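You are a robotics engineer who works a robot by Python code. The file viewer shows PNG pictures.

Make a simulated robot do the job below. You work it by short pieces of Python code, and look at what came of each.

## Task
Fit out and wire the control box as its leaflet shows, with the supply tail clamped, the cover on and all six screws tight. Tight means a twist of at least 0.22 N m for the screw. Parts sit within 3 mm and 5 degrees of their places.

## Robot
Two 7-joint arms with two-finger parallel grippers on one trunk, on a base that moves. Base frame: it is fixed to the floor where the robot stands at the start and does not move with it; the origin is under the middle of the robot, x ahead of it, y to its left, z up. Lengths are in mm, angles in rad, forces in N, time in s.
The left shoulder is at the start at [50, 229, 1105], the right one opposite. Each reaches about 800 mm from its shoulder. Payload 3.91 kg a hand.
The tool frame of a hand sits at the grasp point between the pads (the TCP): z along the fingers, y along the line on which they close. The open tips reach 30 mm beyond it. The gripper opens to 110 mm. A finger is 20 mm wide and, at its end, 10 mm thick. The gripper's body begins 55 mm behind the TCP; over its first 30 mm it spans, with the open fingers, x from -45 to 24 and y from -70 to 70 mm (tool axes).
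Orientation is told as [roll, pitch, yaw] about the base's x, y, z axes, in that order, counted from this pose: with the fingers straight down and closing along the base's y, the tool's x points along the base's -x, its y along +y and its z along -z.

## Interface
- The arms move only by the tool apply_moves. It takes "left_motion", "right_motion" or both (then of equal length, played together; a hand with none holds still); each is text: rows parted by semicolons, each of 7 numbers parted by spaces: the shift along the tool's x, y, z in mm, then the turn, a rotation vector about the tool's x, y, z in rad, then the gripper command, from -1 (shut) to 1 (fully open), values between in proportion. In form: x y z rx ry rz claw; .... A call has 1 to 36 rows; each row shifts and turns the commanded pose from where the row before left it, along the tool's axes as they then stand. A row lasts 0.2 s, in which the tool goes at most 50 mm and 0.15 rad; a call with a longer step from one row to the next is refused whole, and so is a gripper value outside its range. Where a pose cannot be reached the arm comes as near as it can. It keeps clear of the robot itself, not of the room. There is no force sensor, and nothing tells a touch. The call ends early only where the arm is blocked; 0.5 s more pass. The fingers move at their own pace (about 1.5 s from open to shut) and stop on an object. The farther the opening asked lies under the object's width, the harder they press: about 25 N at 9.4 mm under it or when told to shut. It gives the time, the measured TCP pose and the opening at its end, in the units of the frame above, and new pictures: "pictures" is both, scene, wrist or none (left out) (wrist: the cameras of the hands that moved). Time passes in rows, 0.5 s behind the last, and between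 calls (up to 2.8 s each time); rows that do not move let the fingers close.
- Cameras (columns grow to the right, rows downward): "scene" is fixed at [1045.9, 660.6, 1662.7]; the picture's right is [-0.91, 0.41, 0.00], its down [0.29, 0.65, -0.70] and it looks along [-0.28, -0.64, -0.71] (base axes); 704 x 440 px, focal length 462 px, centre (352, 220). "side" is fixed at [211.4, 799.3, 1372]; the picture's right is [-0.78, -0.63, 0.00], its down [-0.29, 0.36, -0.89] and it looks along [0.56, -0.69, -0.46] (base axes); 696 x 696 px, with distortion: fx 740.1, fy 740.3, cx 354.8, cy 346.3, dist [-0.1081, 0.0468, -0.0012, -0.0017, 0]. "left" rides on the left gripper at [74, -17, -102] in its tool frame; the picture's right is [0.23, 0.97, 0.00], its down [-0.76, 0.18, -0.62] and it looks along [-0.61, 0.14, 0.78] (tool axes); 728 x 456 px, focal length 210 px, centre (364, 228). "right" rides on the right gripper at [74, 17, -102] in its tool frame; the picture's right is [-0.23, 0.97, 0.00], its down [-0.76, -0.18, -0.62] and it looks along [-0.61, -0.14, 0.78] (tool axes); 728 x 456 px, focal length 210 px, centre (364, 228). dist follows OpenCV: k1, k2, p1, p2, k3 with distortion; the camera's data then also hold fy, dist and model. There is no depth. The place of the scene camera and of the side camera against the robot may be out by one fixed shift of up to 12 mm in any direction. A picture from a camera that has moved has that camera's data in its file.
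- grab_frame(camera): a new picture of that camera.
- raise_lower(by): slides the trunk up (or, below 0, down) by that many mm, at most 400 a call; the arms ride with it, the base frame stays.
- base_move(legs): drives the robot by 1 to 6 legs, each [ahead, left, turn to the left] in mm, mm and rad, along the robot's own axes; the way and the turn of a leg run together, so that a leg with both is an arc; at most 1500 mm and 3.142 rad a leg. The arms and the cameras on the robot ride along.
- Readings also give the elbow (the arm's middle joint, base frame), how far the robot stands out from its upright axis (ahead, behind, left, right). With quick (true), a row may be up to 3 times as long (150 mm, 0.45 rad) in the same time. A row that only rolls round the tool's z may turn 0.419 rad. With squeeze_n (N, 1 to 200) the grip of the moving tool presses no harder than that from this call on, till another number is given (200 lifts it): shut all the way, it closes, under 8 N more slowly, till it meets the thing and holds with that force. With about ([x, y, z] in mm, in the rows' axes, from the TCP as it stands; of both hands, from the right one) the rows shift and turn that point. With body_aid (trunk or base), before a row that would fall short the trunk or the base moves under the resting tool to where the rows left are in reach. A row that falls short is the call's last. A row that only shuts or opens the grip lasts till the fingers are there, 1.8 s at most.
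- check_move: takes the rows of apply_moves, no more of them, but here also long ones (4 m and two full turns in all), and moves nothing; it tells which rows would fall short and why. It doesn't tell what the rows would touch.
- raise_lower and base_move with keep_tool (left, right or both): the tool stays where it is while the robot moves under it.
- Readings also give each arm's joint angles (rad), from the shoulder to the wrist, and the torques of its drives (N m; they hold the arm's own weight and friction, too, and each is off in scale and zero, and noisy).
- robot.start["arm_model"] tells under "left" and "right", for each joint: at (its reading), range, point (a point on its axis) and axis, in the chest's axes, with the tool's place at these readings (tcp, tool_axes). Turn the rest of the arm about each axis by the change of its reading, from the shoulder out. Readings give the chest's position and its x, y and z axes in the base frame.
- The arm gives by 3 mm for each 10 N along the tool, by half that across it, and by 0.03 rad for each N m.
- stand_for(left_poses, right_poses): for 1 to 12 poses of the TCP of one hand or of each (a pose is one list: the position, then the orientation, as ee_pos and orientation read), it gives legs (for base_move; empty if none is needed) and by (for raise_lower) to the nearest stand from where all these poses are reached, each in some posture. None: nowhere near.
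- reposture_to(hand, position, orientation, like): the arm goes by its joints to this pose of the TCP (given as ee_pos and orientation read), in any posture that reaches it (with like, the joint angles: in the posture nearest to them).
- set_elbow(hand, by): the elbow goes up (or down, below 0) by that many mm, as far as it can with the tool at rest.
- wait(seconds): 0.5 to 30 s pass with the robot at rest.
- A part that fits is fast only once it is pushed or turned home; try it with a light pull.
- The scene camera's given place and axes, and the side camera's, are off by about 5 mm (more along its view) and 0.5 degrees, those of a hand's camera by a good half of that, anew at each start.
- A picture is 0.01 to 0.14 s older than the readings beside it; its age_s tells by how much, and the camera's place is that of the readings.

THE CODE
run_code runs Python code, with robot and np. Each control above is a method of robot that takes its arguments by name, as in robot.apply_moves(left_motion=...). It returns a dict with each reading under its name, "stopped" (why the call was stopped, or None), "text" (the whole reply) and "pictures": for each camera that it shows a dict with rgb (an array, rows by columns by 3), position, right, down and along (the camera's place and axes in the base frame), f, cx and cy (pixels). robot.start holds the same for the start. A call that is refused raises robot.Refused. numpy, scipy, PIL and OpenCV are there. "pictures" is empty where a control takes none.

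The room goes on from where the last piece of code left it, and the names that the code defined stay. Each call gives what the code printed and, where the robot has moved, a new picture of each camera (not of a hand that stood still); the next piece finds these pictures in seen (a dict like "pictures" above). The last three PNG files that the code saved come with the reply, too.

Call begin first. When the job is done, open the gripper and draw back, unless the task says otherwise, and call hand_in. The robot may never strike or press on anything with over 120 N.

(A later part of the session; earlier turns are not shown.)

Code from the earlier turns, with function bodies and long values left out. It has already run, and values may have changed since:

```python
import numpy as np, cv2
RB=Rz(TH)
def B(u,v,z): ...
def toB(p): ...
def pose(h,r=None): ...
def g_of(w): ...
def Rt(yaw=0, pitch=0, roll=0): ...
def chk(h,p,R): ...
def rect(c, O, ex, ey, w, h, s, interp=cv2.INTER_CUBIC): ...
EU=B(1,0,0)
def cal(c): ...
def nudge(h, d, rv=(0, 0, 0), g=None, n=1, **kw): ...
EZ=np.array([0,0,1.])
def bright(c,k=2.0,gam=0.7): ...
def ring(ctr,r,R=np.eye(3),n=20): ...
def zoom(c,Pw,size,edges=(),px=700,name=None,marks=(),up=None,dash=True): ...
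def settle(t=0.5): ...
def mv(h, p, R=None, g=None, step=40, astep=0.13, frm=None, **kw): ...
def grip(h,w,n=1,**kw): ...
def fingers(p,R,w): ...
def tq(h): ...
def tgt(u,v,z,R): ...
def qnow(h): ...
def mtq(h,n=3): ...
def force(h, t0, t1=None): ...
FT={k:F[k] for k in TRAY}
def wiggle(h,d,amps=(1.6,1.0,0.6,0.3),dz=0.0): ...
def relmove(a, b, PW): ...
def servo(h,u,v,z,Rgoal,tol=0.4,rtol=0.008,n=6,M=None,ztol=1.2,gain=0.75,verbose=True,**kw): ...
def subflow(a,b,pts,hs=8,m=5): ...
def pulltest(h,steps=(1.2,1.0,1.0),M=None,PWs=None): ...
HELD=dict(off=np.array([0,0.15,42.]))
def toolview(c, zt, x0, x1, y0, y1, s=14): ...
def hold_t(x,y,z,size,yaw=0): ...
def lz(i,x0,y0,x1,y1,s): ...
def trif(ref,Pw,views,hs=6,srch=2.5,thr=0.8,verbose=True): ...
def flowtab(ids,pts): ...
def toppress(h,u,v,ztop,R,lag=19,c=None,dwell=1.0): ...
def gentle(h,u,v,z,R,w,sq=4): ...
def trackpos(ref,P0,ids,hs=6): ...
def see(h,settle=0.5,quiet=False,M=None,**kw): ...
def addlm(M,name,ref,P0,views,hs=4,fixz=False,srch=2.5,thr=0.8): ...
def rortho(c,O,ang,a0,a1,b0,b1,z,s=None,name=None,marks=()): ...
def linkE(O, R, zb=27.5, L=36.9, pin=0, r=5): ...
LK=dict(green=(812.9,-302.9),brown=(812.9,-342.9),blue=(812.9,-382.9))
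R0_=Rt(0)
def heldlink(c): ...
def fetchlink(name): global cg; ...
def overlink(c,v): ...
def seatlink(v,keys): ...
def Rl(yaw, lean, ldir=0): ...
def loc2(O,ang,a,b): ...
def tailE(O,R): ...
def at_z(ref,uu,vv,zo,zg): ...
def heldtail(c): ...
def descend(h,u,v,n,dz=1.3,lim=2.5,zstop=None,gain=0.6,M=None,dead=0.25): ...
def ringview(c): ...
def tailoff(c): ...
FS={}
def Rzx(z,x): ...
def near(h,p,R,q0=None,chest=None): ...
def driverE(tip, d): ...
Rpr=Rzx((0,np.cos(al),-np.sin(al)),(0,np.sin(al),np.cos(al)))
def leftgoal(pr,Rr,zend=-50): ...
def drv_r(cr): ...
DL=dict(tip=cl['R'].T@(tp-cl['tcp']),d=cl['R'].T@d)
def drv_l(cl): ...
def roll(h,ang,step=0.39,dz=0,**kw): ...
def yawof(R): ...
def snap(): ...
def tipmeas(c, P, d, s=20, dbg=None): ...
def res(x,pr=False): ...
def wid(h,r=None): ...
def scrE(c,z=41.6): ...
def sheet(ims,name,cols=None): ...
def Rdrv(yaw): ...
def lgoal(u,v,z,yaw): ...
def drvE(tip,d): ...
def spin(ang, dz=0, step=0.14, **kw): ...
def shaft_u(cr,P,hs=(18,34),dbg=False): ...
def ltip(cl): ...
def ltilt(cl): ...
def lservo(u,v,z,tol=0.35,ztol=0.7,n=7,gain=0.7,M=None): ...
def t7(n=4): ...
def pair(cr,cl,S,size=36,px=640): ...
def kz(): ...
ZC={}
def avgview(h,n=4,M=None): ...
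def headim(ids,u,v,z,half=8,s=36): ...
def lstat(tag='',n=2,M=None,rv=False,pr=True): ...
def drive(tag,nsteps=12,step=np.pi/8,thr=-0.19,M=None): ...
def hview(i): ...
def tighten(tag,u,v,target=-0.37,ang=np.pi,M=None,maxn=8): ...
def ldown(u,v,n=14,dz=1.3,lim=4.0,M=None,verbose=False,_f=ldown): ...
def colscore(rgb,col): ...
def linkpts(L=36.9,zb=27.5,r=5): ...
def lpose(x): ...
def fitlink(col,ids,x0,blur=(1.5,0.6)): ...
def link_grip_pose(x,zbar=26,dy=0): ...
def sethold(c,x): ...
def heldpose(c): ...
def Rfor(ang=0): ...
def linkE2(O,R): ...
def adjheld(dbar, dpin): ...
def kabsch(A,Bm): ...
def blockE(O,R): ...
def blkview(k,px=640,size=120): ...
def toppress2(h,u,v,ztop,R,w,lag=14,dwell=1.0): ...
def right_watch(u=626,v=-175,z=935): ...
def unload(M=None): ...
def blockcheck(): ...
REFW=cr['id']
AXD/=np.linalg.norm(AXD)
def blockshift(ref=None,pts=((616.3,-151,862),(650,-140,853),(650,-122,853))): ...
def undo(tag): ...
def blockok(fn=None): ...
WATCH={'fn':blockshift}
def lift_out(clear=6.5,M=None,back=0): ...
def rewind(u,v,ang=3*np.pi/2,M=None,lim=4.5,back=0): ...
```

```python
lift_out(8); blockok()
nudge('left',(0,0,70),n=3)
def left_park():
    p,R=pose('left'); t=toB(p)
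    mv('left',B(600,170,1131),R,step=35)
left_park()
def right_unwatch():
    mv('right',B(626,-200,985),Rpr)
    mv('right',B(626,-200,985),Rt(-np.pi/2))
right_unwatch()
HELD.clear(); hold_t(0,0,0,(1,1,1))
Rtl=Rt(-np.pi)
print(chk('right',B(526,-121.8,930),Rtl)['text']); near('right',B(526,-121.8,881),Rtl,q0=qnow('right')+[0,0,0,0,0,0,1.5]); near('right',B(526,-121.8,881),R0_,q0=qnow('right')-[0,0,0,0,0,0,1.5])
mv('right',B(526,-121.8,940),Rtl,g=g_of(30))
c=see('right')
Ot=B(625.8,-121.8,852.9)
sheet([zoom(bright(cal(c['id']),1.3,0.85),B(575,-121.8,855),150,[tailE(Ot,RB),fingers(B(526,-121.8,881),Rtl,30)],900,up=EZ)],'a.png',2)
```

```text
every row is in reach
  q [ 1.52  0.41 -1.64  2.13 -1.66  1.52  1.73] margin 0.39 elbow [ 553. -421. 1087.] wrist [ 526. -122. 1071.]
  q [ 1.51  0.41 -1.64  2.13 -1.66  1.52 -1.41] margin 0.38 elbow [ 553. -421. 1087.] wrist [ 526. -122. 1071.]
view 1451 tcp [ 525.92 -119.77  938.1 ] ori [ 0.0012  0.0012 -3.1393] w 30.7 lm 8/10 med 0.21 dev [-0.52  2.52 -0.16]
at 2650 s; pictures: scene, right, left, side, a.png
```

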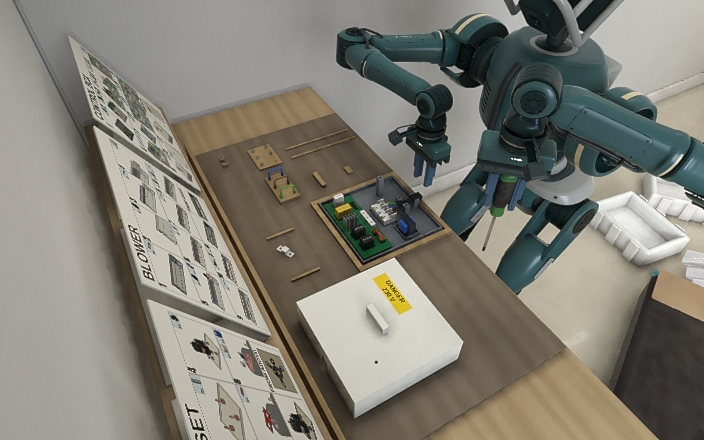

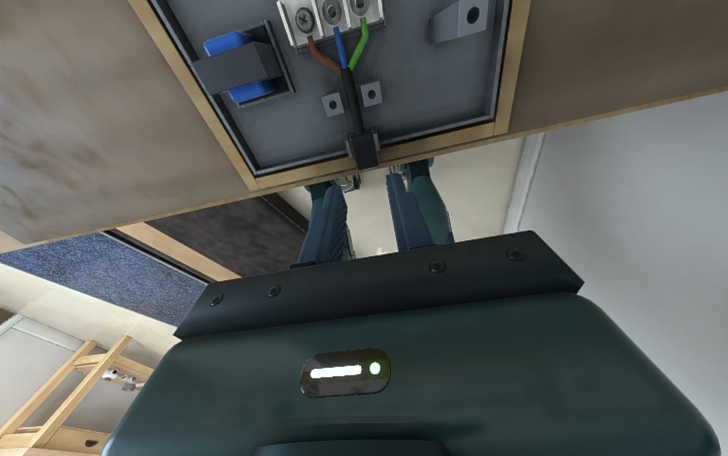

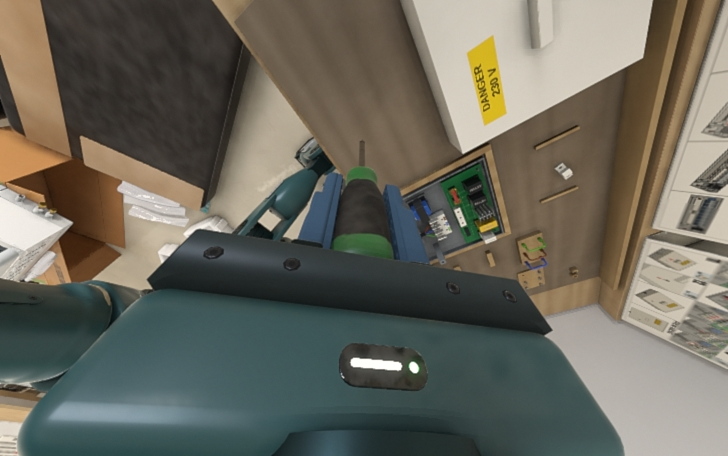

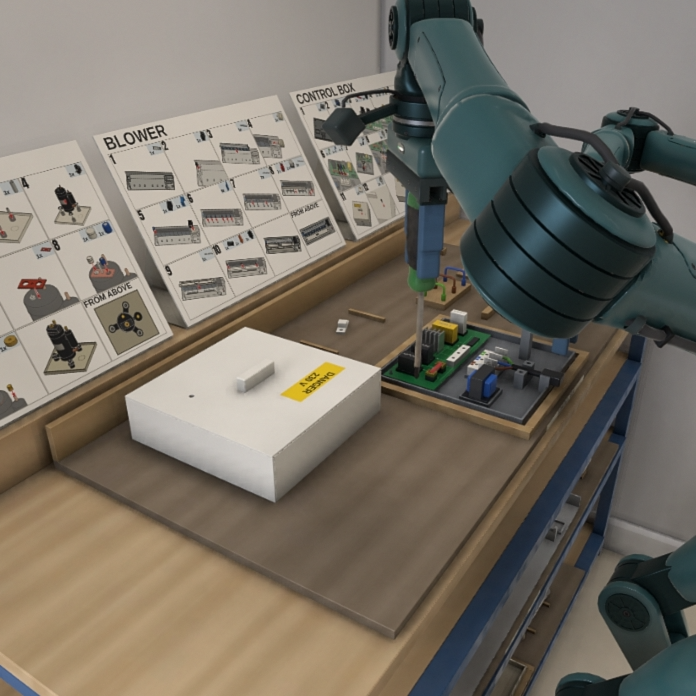

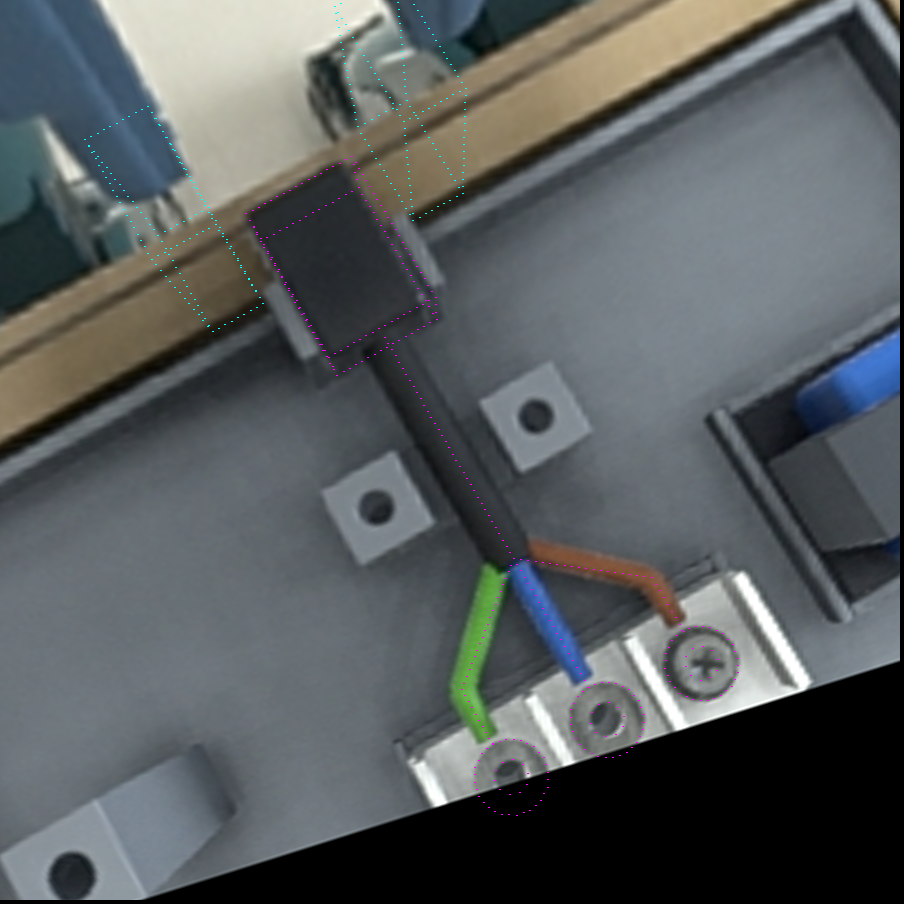

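```python
Rtl=Rl(-np.pi,0.27,0)
print(np.round(RB.T@Rtl,2))
pt=B(517.5,-122.1,881.5)
mv('right',pt+[0,0,30],Rtl,frm=c)
c=servo('right',517.5,-122.1,900,Rtl,tol=0.6)
sheet([zoom(bright(cal(c['id']),1.3,0.85),B(575,-121.8,855),150,[tailE(Ot,RB),fingers(pt,Rtl,30)],900,up=EZ)],'a.png',2)
```

```text
[[ 0.96  0.    0.27]
 [ 0.   -1.    0.  ]
 [ 0.27  0.   -0.96]]
  servo it 3 err [ 0.48  0.35 -0.08] [ 0.0005 -0.0012 -0.0021] lm 8/9 med 0.19 dev [ 0.19  1.82 -0.72]
at 2655 s; pictures: scene, right, side, a.png
```

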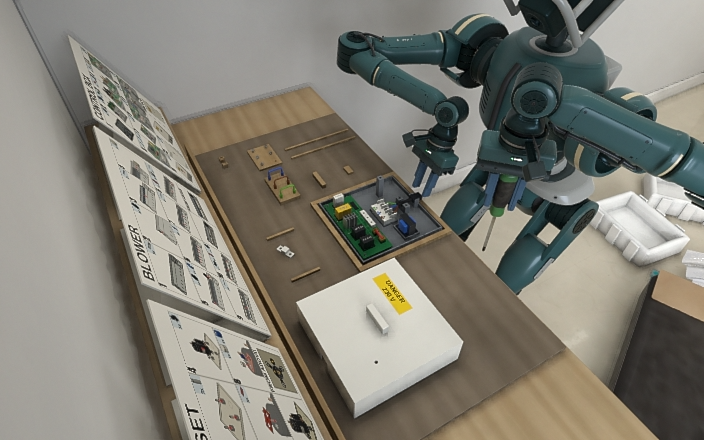

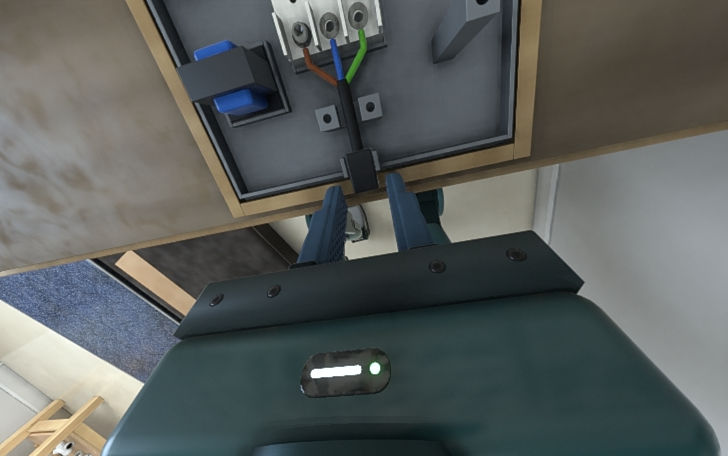

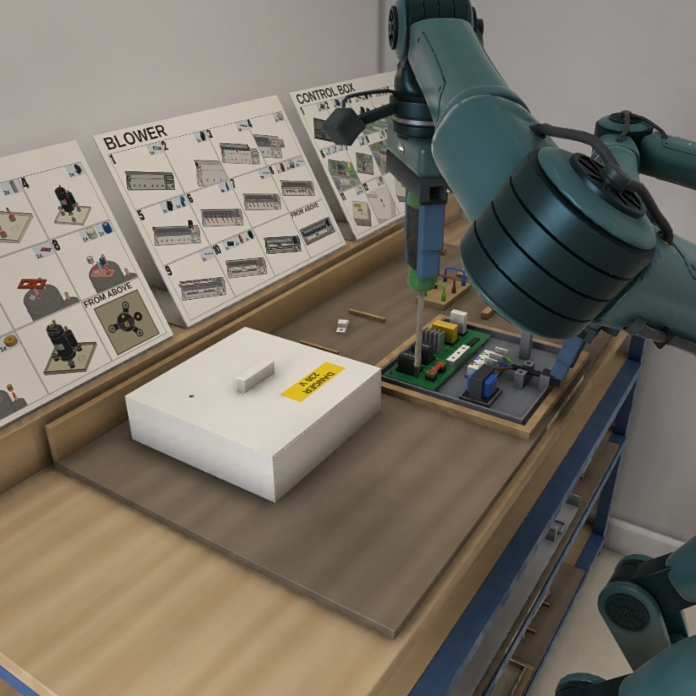

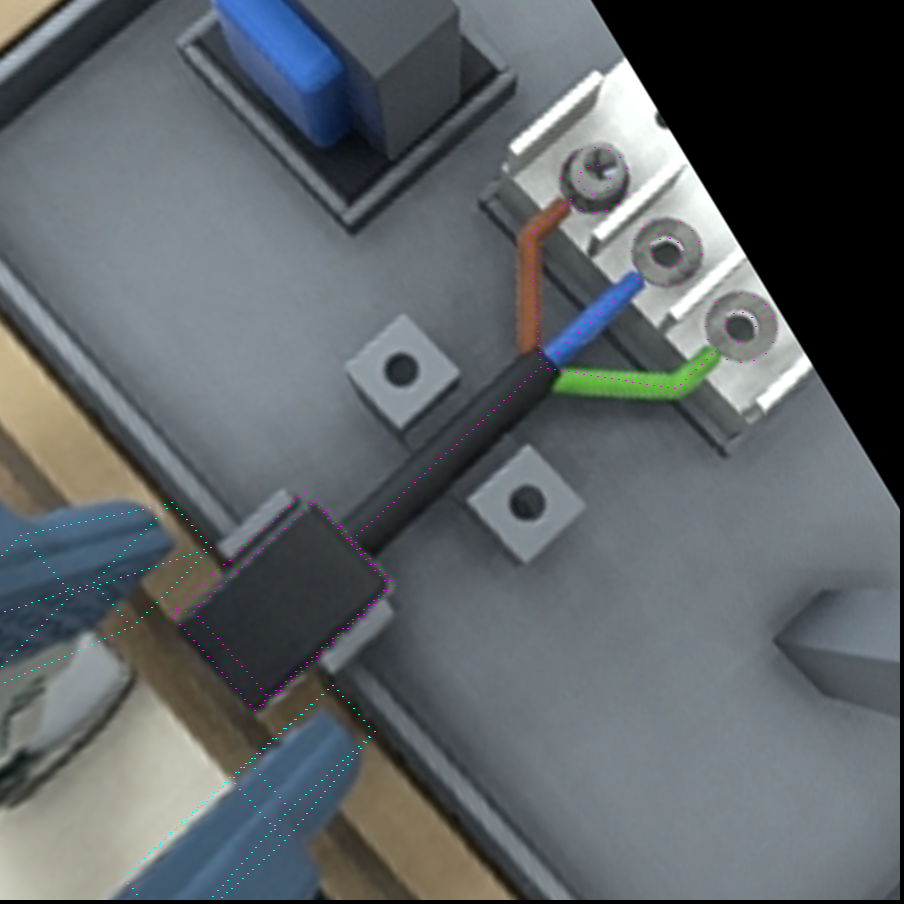

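```python
def tail_lift(total=7.0):
    c=servo('right',517.5,-122.25,881.5,Rtl,tol=0.35,ztol=0.6,n=8)
    ref=c['id']; grip('right',0,squeeze_n=15); settle(0.5)
    c1=see('right'); z0=toB(c1['tcp'])[2]; t0=mtq('right',2); ids=[ref,c1['id']]
    for k in range(6):
        nudge('right',(0,0,1.5)); c=see('right',quiet=True); ids.append(c['id'])
        ob=[trackpos(ref,p,[c['id']],hs=3) for p in ((616.3,-150.8,862.2),(616.3,-92.8,862.2))]
        ob=[np.round(np.array(o[0][1])-p,1).tolist() if o else None for o,p in zip(ob,((616.3,-150.8),(616.3,-92.8)))]
        dz=toB(c['tcp'])[2]-z0
        print('dz %.1f'%dz,'d',np.round(toB(c['tcp']-c1['tcp']),1),'block',ob,'F',np.round(force('right',t0)[:3],1))
        if any(o is not None and max(map(abs,o))>0.5 for o in ob) or (k+1)*1.5-dz>2.6: print('STOP'); break
        if dz>=total-0.7: break
    return c1,ids
c1,ids=tail_lift()
sheet([zoom(bright(cal(i),1.3,0.85),B(612,-121.8,855),75,[],640,up=EU) for i in [ids[0]]+ids[2:]][:6],'a.png',3)
```

```text
servo it 7 err [-0.72 -0.02 -0.02] [ 0.0001 -0.0014 -0.0017] lm 7/9 med 0.25 dev [-0.28  3.09  0.2 ]
view 1465 tcp [ 517.63 -121.79  881.48] ori [-0.0001  0.2683 -3.1409] w 19.0 lm 7/8 med 0.22 dev [-0.96  1.47 -0.83]
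dz 0.8 d [-0.6 -0.7  0.8] block [[-0.5, -0.0], [-0.1, -0.0]] F [-0.6  1.7 -0.4]
dz 1.8 d [-0.5 -0.7  1.8] block [[-0.1, -0.1], [-0.1, -0.0]] F [-0.1 -0.2 -0.2]
dz 3.8 d [-0.4 -0.6  3.8] block [[-0.1, -0.0], [-0.1, 0.0]] F [-0.3  1.1 -0.5]
dz 5.8 d [-0.3 -0.7  5.8] block [[-0.0, -0.1], [-0.0, 0.0]] F [-0.2  0.2  0. ]
dz 7.4 d [ 0.5 -0.7  7.4] block [[-0.1, -0.1], [0.0, 0.0]] F [-0.1 -0.9  0.8]
at 2672 s; pictures: scene, right, side, a.png
```

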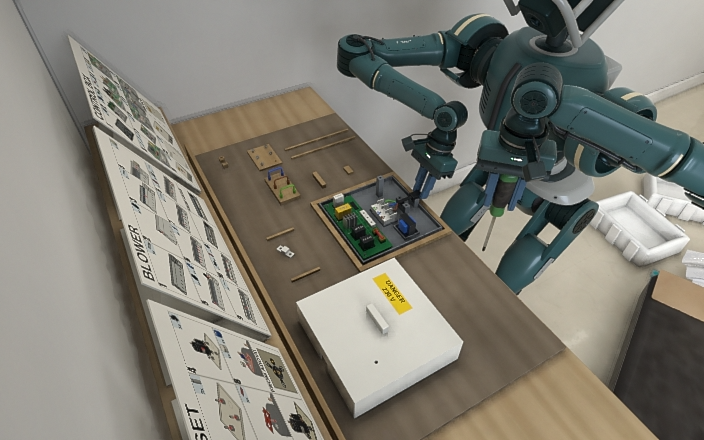

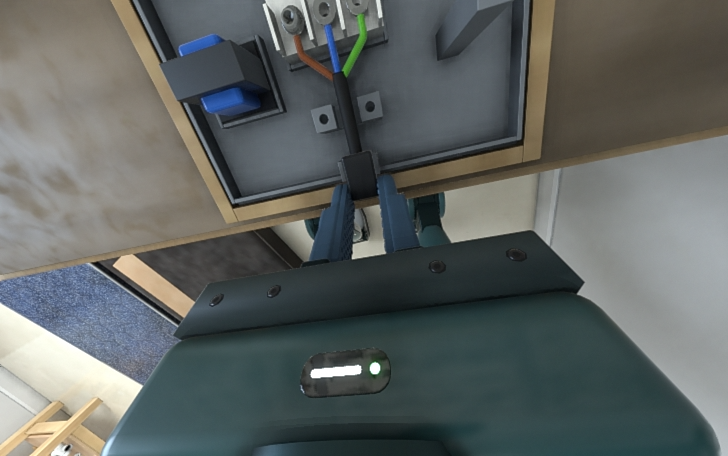

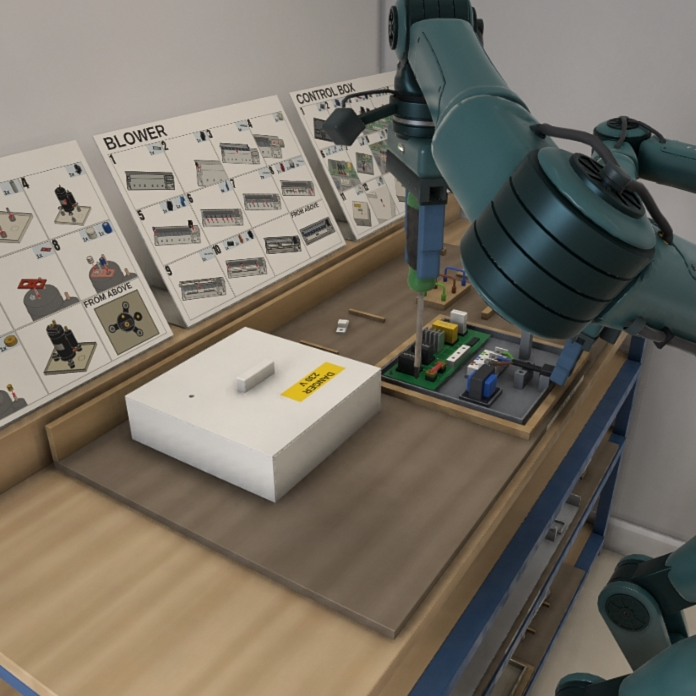

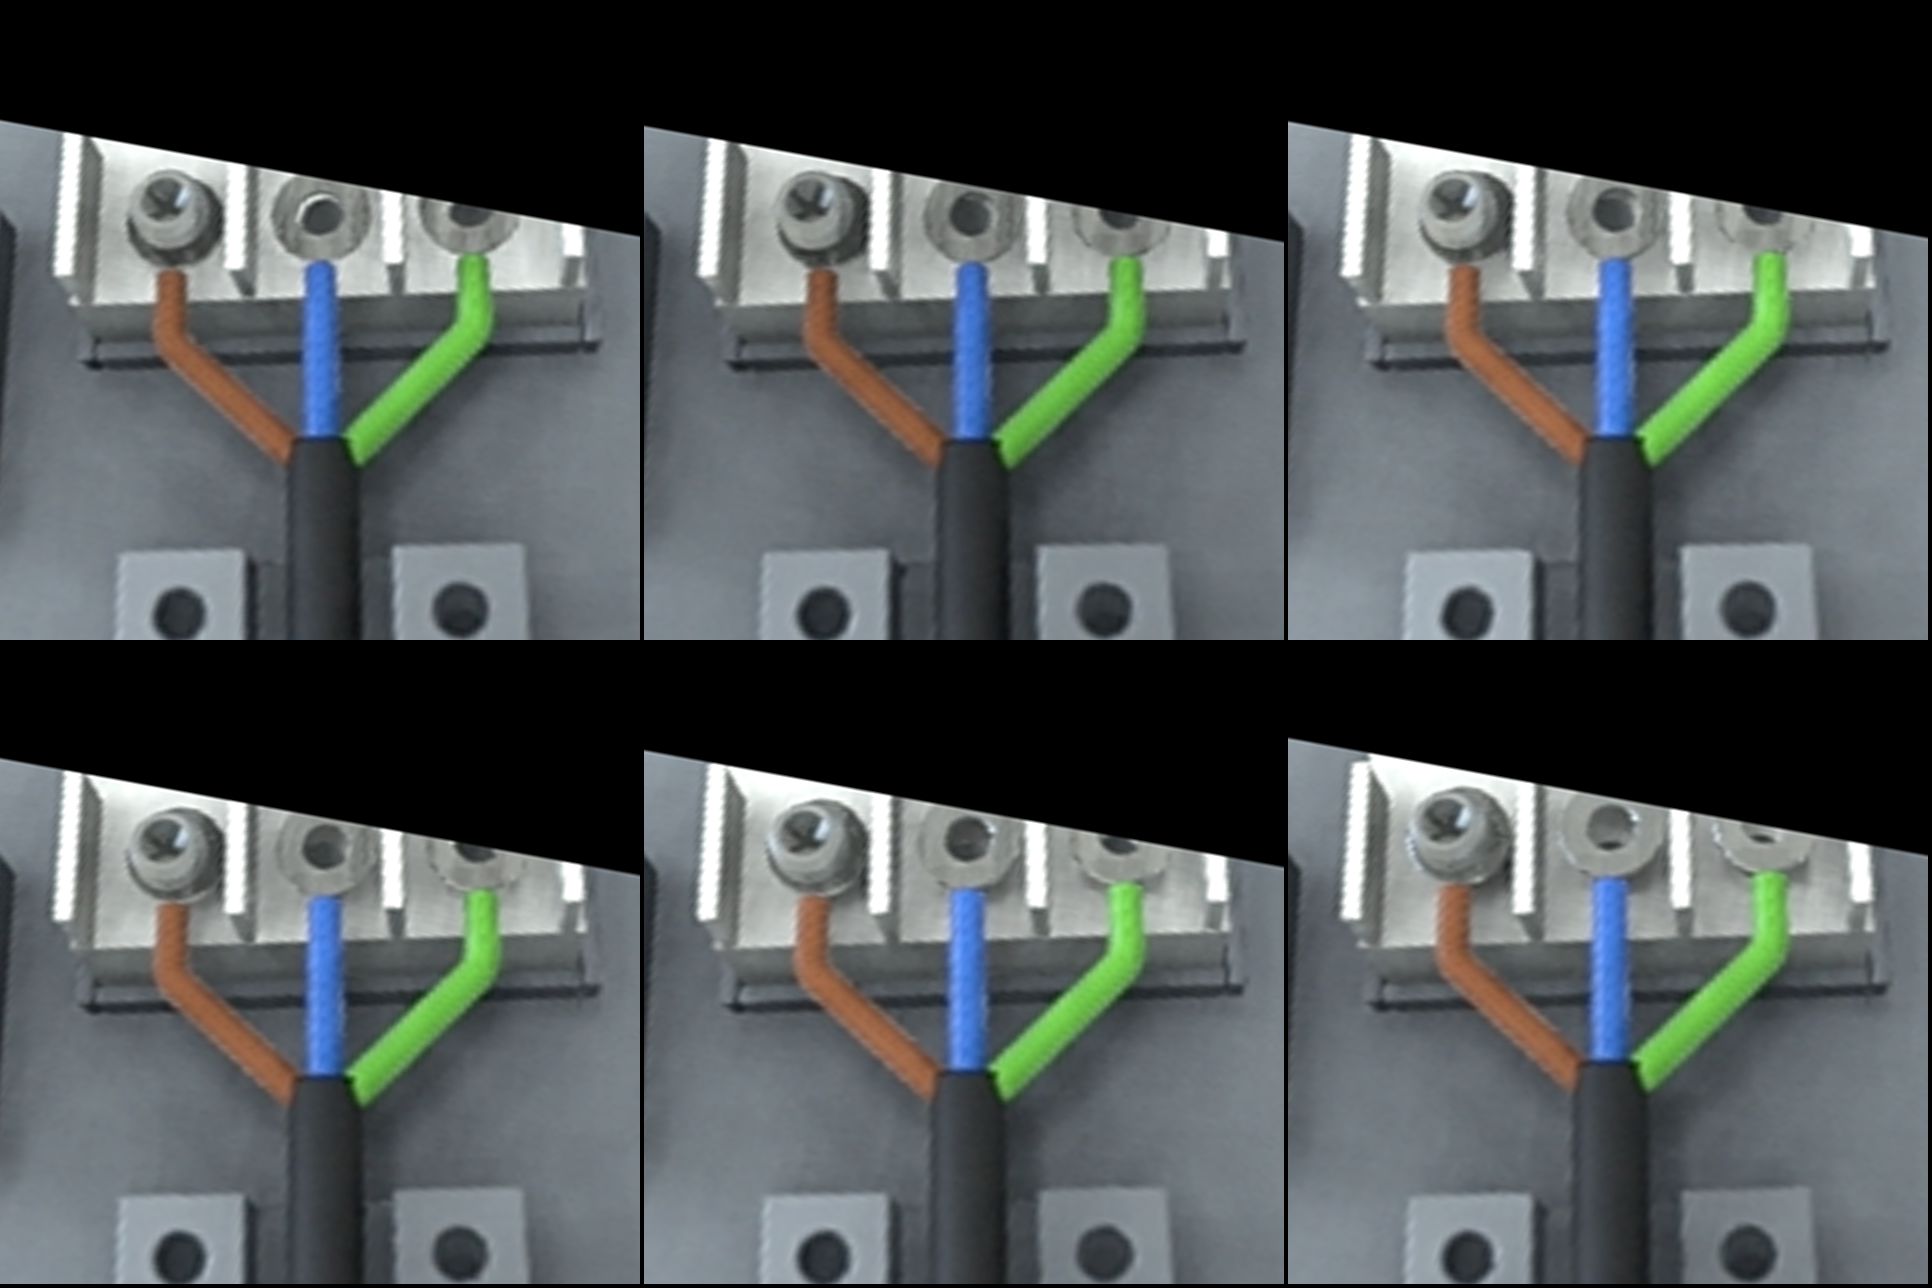

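```python
def tail_down(c1):
    t=toB(c1['tcp'])
    c=descend('right',t[0],t[1]-0.2,8,dz=1.3,lim=1.5,zstop=t[2]+0.15)
    grip('right',28); settle(0.5); c2=see('right')
    nudge('right',(-3,0,30),n=4); c3=see('right')
    return [c['id'],c2['id'],c3['id']]
ids2=tail_down(c1)
sheet([zoom(bright(cal(i),1.3,0.85),B(612,-121.8,855),75,[tailE(Ot,RB)],640,up=EU) for i in ids2],'a.png',3)
```

```text
cmd -1.3 lag 0.0 part [ 517.32 -121.89  887.54] ori [ 0.001  0.269 -3.14 ] F [-0.1  0.2  0.2] lm 8/9 m
cmd -2.6 lag 0.1 part [ 517.36 -121.83  886.34] ori [ 0.     0.269 -3.141] F [ 0.4 -0.4  0.3] lm 8/9 m
cmd -3.9 lag -0.4 part [ 517.38 -121.86  884.54] ori [ 0.     0.268 -3.14 ] F [ 0.5  0.1 -0. ] lm 8/9 m
cmd -5.2 lag -0.8 part [ 517.37 -121.89  882.79] ori [-0.     0.269 -3.141] F [ 0.6  0.7 -0.2] lm 7/9 m
cmd -6.5 lag -0.7 part [ 517.39 -121.79  881.67] ori [ 0.001  0.268 -3.141] F [ 0.5 -0.9  0.6] lm 7/8 m
cmd -7.8 lag 0.4 part [ 517.51 -121.75  881.39] ori [-0.001  0.271 -3.141] F [ 0.7 -0.6  2.7] lm 7/8 m
view 1478 tcp [ 517.52 -121.72  880.41] ori [-0.0001  0.2705 -3.141 ] w 28.1 lm 7/8 med 0.22 dev [ 0.12  1.82 -0.02]
view 1479 tcp [ 514.51 -122.83  910.14] ori [-0.0005  0.2703 -3.1401] w 28.1 lm 8/9 med 0.21 dev [-0.4   1.72 -0.21]
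at 2683 s; pictures: scene, right, side, a.png
```

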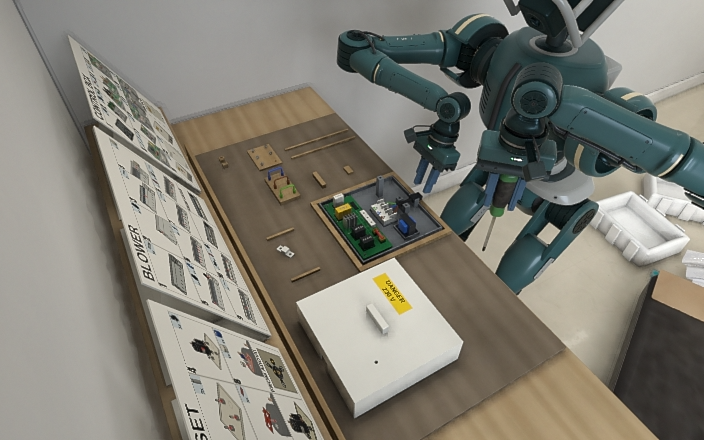

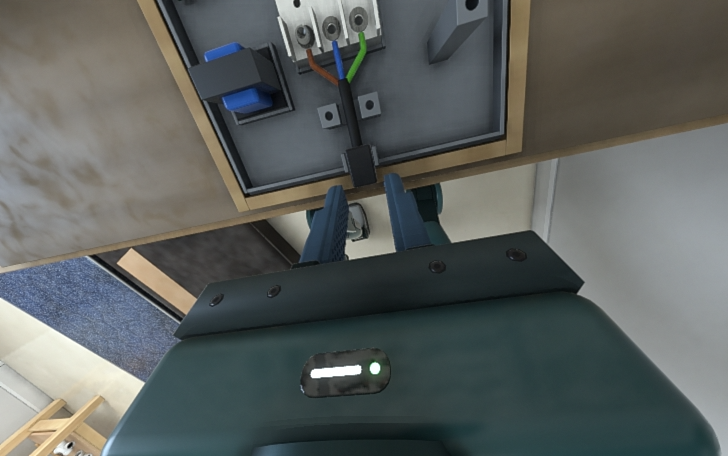

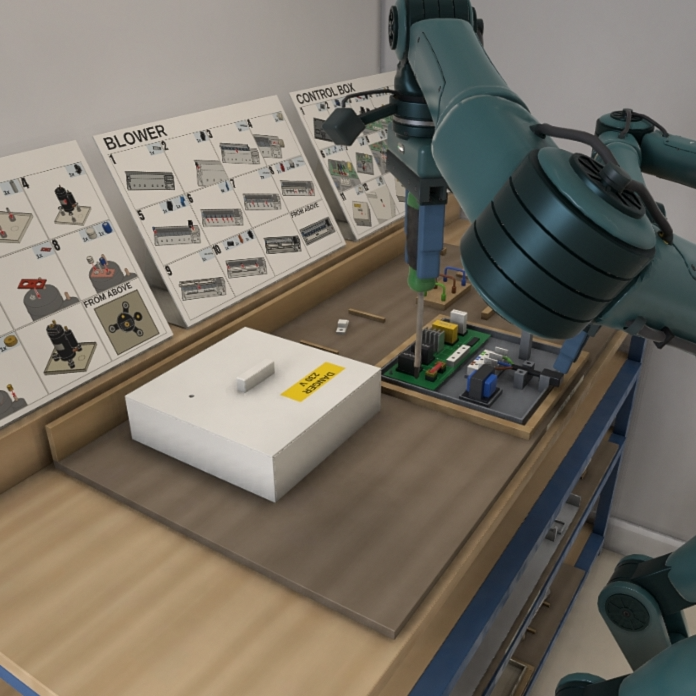

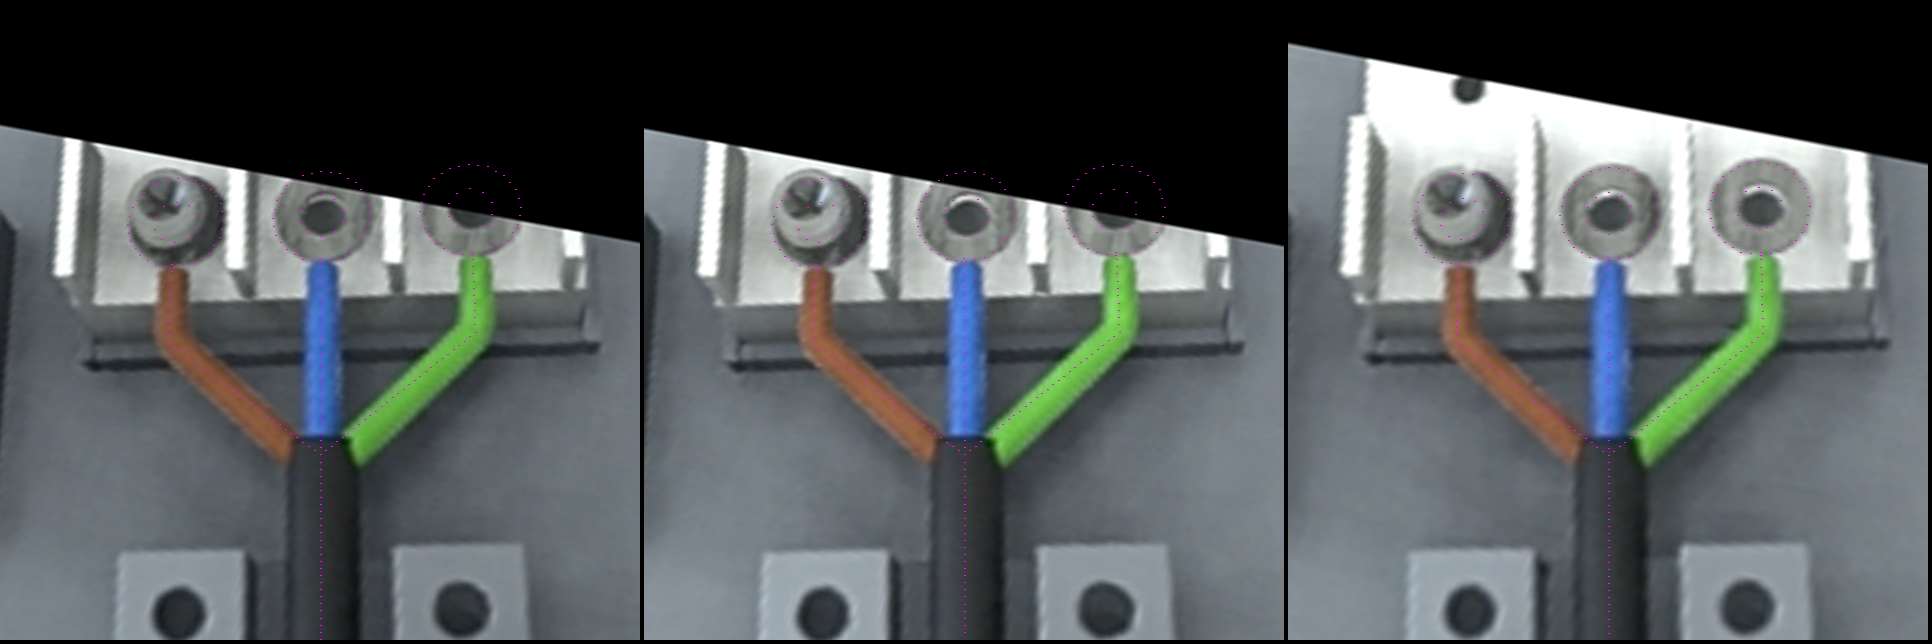

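```python
mv('right',B(560,-122,950),Rt(-np.pi))
mv('right',B(660,-122,940),Rt(-1.5),g=-1)
mv('right',B(680.6,-122,925),R0_)
toppress('right',680.6,-121.8,852.8,R0_,lag=14)
nudge('right',(0,0,12),n=2)
c=see('right',quiet=True); mv('right',B(648,-121.8,905),R0_,frm=c)
toppress('right',648,-121.8,852.9,R0_,lag=14)
nudge('right',(0,0,60),n=3,g=g_of(90))
SV=[]
for (u,v,z,yw) in [(812,-343,925,-0.2),(840,-343,925,-0.2),(812,-370,925,-1.2),(812,-320,925,-np.pi/2),(800,-345,925,-2.4)]:
    mv('right',B(u,v,z),Rt(yw)); k=see('right',M=FS); SV.append(k['id'])
XP={}
for col in LK: XP[col]=fitlink(col,SV,[813,LK[col][1],841.8,0,0,0])
E=[linkE2(*lpose(XP[k])) for k in XP]
sheet([zoom(bright(cal(i),1.3,0.85),B(813,-343,855),125,E,960,up=EZ) for i in (SV[0],SV[3])],'a.png',2)
```

```text
pressed: tip-31.8 at [ 681.06 -121.17  851.76] F [-0.6 -1.9 21.5]
  pressed: tip-31.8 at [ 647.7 -122.   852.2] F [-2.1 -4.7 27. ]
view 1489 tcp [ 810.5  -347.88  923.81] ori [ 0.0059 -0.0033 -0.2019] w 90.4 lm 5/5 med 0.08 dev [ 0.09 -0.81 -0.01]
view 1490 tcp [ 841.07 -343.96  924.89] ori [-0.003   0.0002 -0.2009] w 90.4 lm 6/6 med 0.08 dev [-0.01 -0.55 -0.47]
view 1491 tcp [ 810.87 -369.65  925.36] ori [ 0.0004  0.0047 -1.1984] w 90.4 lm 4/4 med 0.09 dev [-0.25 -0.84 -0.56]
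view 1492 tcp [ 809.69 -320.66  925.07] ori [ 0.0049 -0.0016 -1.5693] w 90.4 lm 3/3 med 0.19 dev [-0.82 -0.53 -0.64]
view 1493 tcp [ 798.45 -346.81  923.64] ori [ 0.0026 -0.0065 -2.4001] w 90.4 lm 4/4 med 0.10 dev [-0.47  0.51  0.16]
green [ 813.13  -302.216  839.846    0.027   -0.006    0.007] score 1.00 bar near [ 800.  -303.   867.3] far [ 826.  -302.9  867.4] feet [ 794.7 -302.3  839.7] [ 831.6 -302.1  840. ]
brown [ 812.503 -342.889  840.508    0.031    0.011   -0.007] score 0.92 bar near [ 799.8 -343.7  868.1] far [ 825.8 -343.8  867.8] feet [ 794.1 -342.8  840.7] [ 831.  -343.   840.3]
blue [ 812.323 -382.861  841.099    0.026   -0.001    0.003] score 0.92 bar near [ 799.3 -383.6  868.6] far [ 825.3 -383.5  868.6] feet [ 793.9 -382.9  841.1] [ 830.8 -382.8  841.1]
at 2723 s; pictures: scene, right, side, a.png
```

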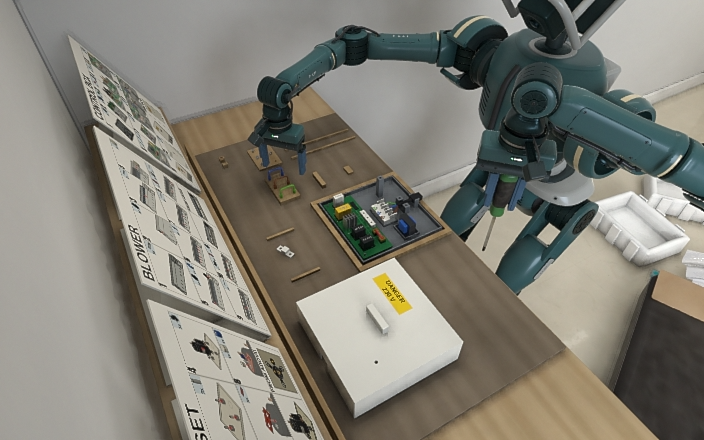

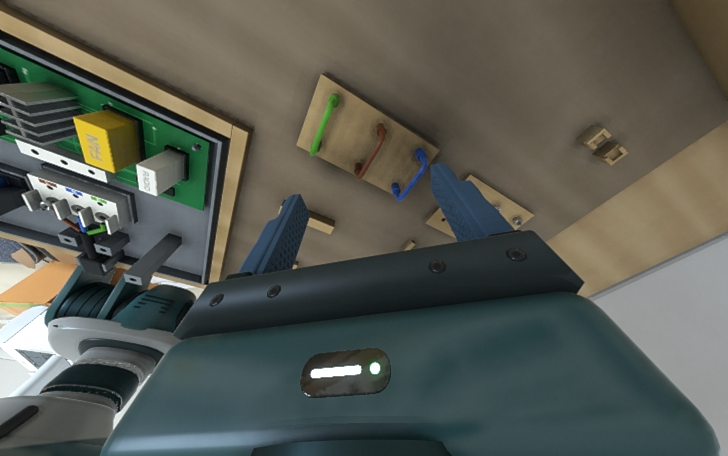

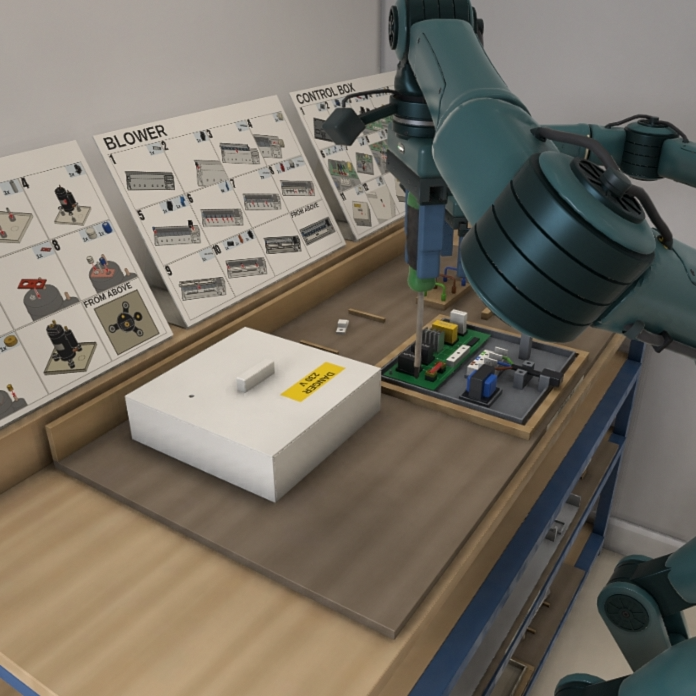

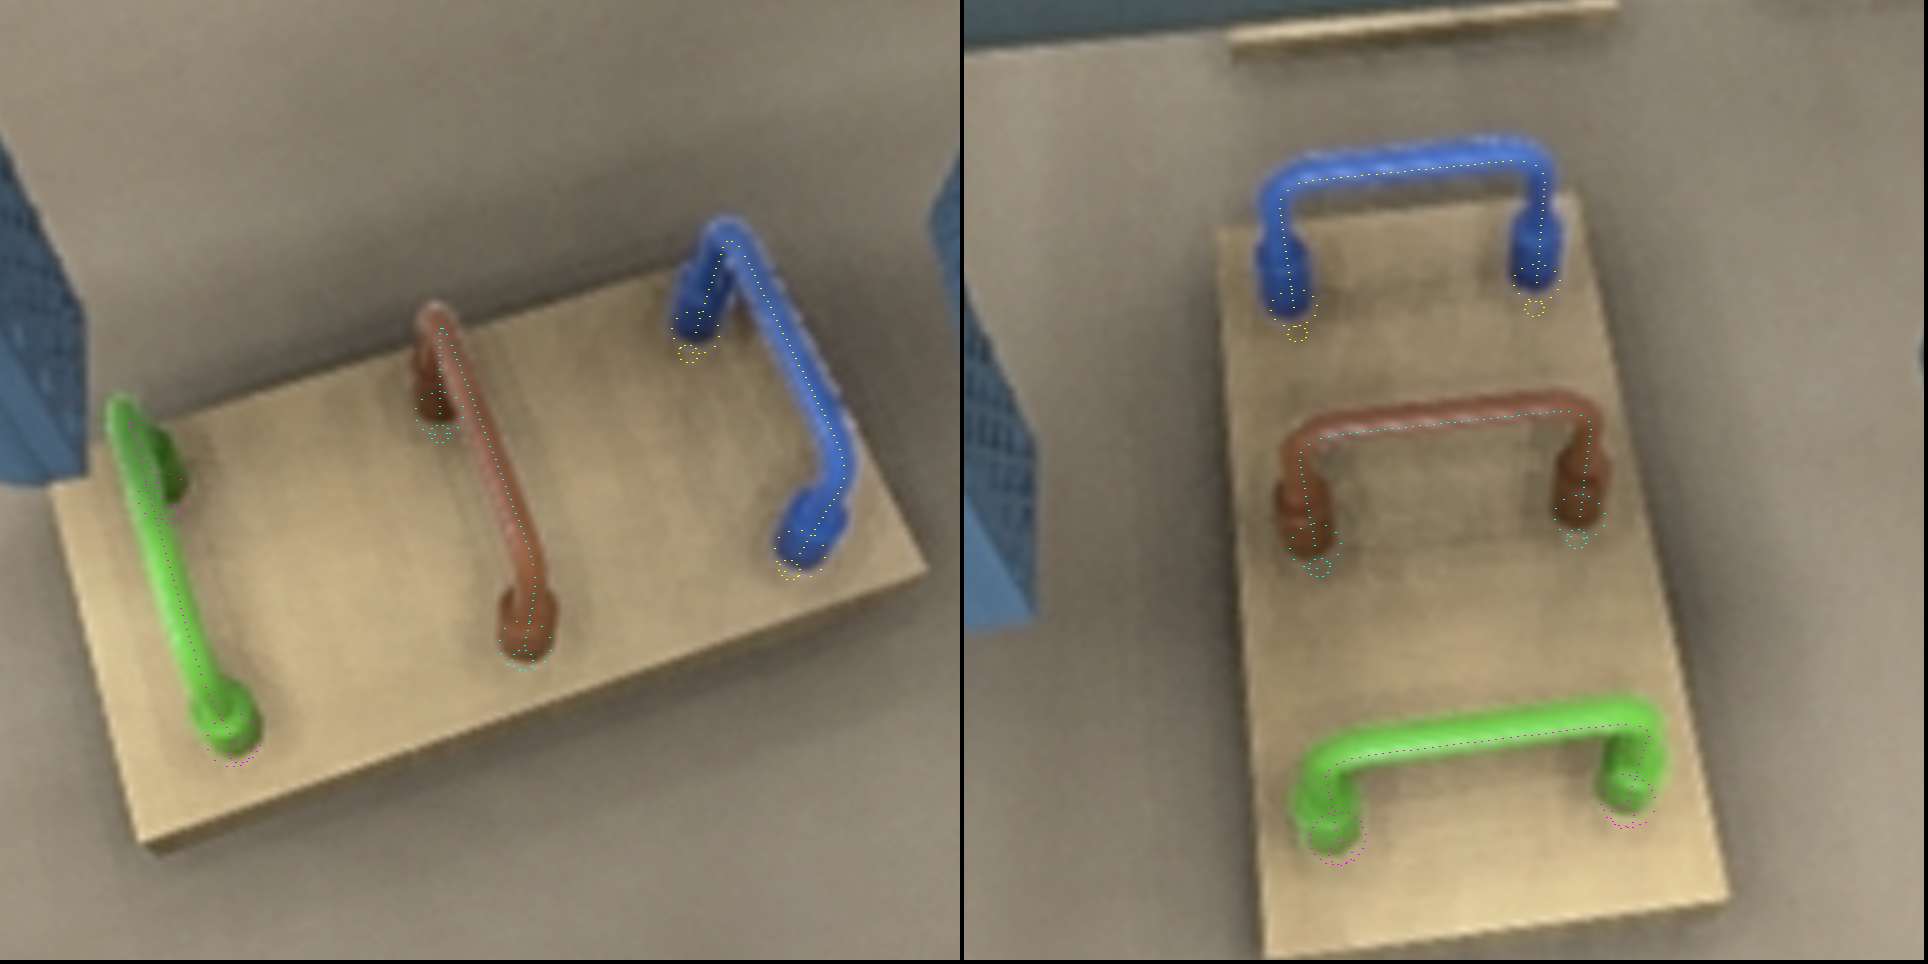

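```python
def bootmeas(c,col):
    cc=cal(c['id']); O,R=heldpose(c); P=O+R@[-18.45,0,6]
    im=rect(cc,P-8*R[:,1]+1.0*R[:,0],R[:,1],-R[:,0],16,2,20)
    pr_=colscore(im,col).mean(0); m=pr_>0.5*pr_[120:200].max()
    i=160
    a=i
    while a>0 and m[a-1]: a-=1
    b=i
    while b<319 and m[b+1]: b+=1
    return (a+b+1)/40-8,(b-a+1)/20
def pick_link(col):
    HELD.clear(); hold_t(0,0,0,(1,1,1)); v=LK[col][1]
    mv('right',B(812.9,v,935),R0_,g=g_of(13))
    c=servo('right',812.9,v-0.2,905,R0_,tol=0.5,M=FS)
    c=servo('right',812.9,v-0.2,895.3,R0_,tol=0.35,ztol=0.6,M=FS)
    grip('right',0,squeeze_n=200); c1=see('right',M=FS)
    sethold(c1,[812.9,v,841.7,0,0,0])
    nudge('right',(0,0,10),n=5); nudge('right',(0,0,25),n=2)
    c2=see('right',M=FS); dy,bw=bootmeas(c2,col); print('boot dy',dy,'width',bw,'off',HELD['off'])
    return c2,dy
def linkview(c,holes,px=640):
    O,R=heldpose(c); return zoom(bright(cal(c['id']),1.3,0.85),O+R@[-12,0,5],50,[linkE2(O,R),sum([ring(h,2.0) for h in holes],[])],px,up=EZ)
LV_={'brown':-103.78,'blue':-121.82,'green':-139.82}
def link_over(col,dy):
    d=HELD['Rp'][:,1]; adjheld(d*dy*0.3,d*dy*1.3)
    Rq=Rfor(0); nudge('right',(0,0,35),n=2)
    mv('right',tgt(700,-200,905,Rq),Rq); mv('right',tgt(662.27,LV_[col],900,Rq),Rq)
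    c=servo('right',662.27,LV_[col],885,Rq,tol=0.6)
    c=servo('right',662.27,LV_[col],864,Rq,tol=0.35)
    return c,Rq
for k in ('p_h1','p_h2','p_h3'): FT[k]['dead']=True
c2,dy=pick_link('blue'); im1=linkview(c2,[])
c,Rq=link_over('blue',dy)
sheet([im1,linkview(c,[B(643.9,LV_['blue'],852.9)])],'a.png',2)
```

```text
servo it 2 err [-0.41 -0.15  0.09] [-0.0034 -0.0046  0.0037] lm 7/7 med 0.13 dev [0.26 0.55 0.12]
  servo it 5 err [-0.13 -0.31  0.48] [-0.0036 -0.0038  0.0032] lm 6/6 med 0.14 dev [ 0.06 -0.71 -0.27]
view 1504 tcp [ 813.14 -382.87  895.83] ori [ 0.0045  0.0043 -0.0035] w 2.6 lm 6/6 med 0.16 dev [-0.91 -0.25 -0.33]
view 1505 tcp [ 813.35 -383.18  930.5 ] ori [ 0.0038  0.0048 -0.004 ] w 2.6 lm 7/7 med 0.09 dev [-0.83  0.84 -0.26]
boot dy 0.3000000000000007 width 7.3 off [ 0.00138978 -0.27371988 54.12946462]
  servo it 2 err [-0.16 -0.12  0.51] [ 0.002  -0.0032  0.0008] lm 18/20 med 0.20 dev [-0.23  1.91 -0.6 ]
  servo it 3 err [-0.05  0.09  0.64] [ 0.0025 -0.0027  0.0009] lm 15/18 med 0.25 dev [ 0.08  0.94 -0.37]
at 2752 s; pictures: scene, right, side, a.png
```

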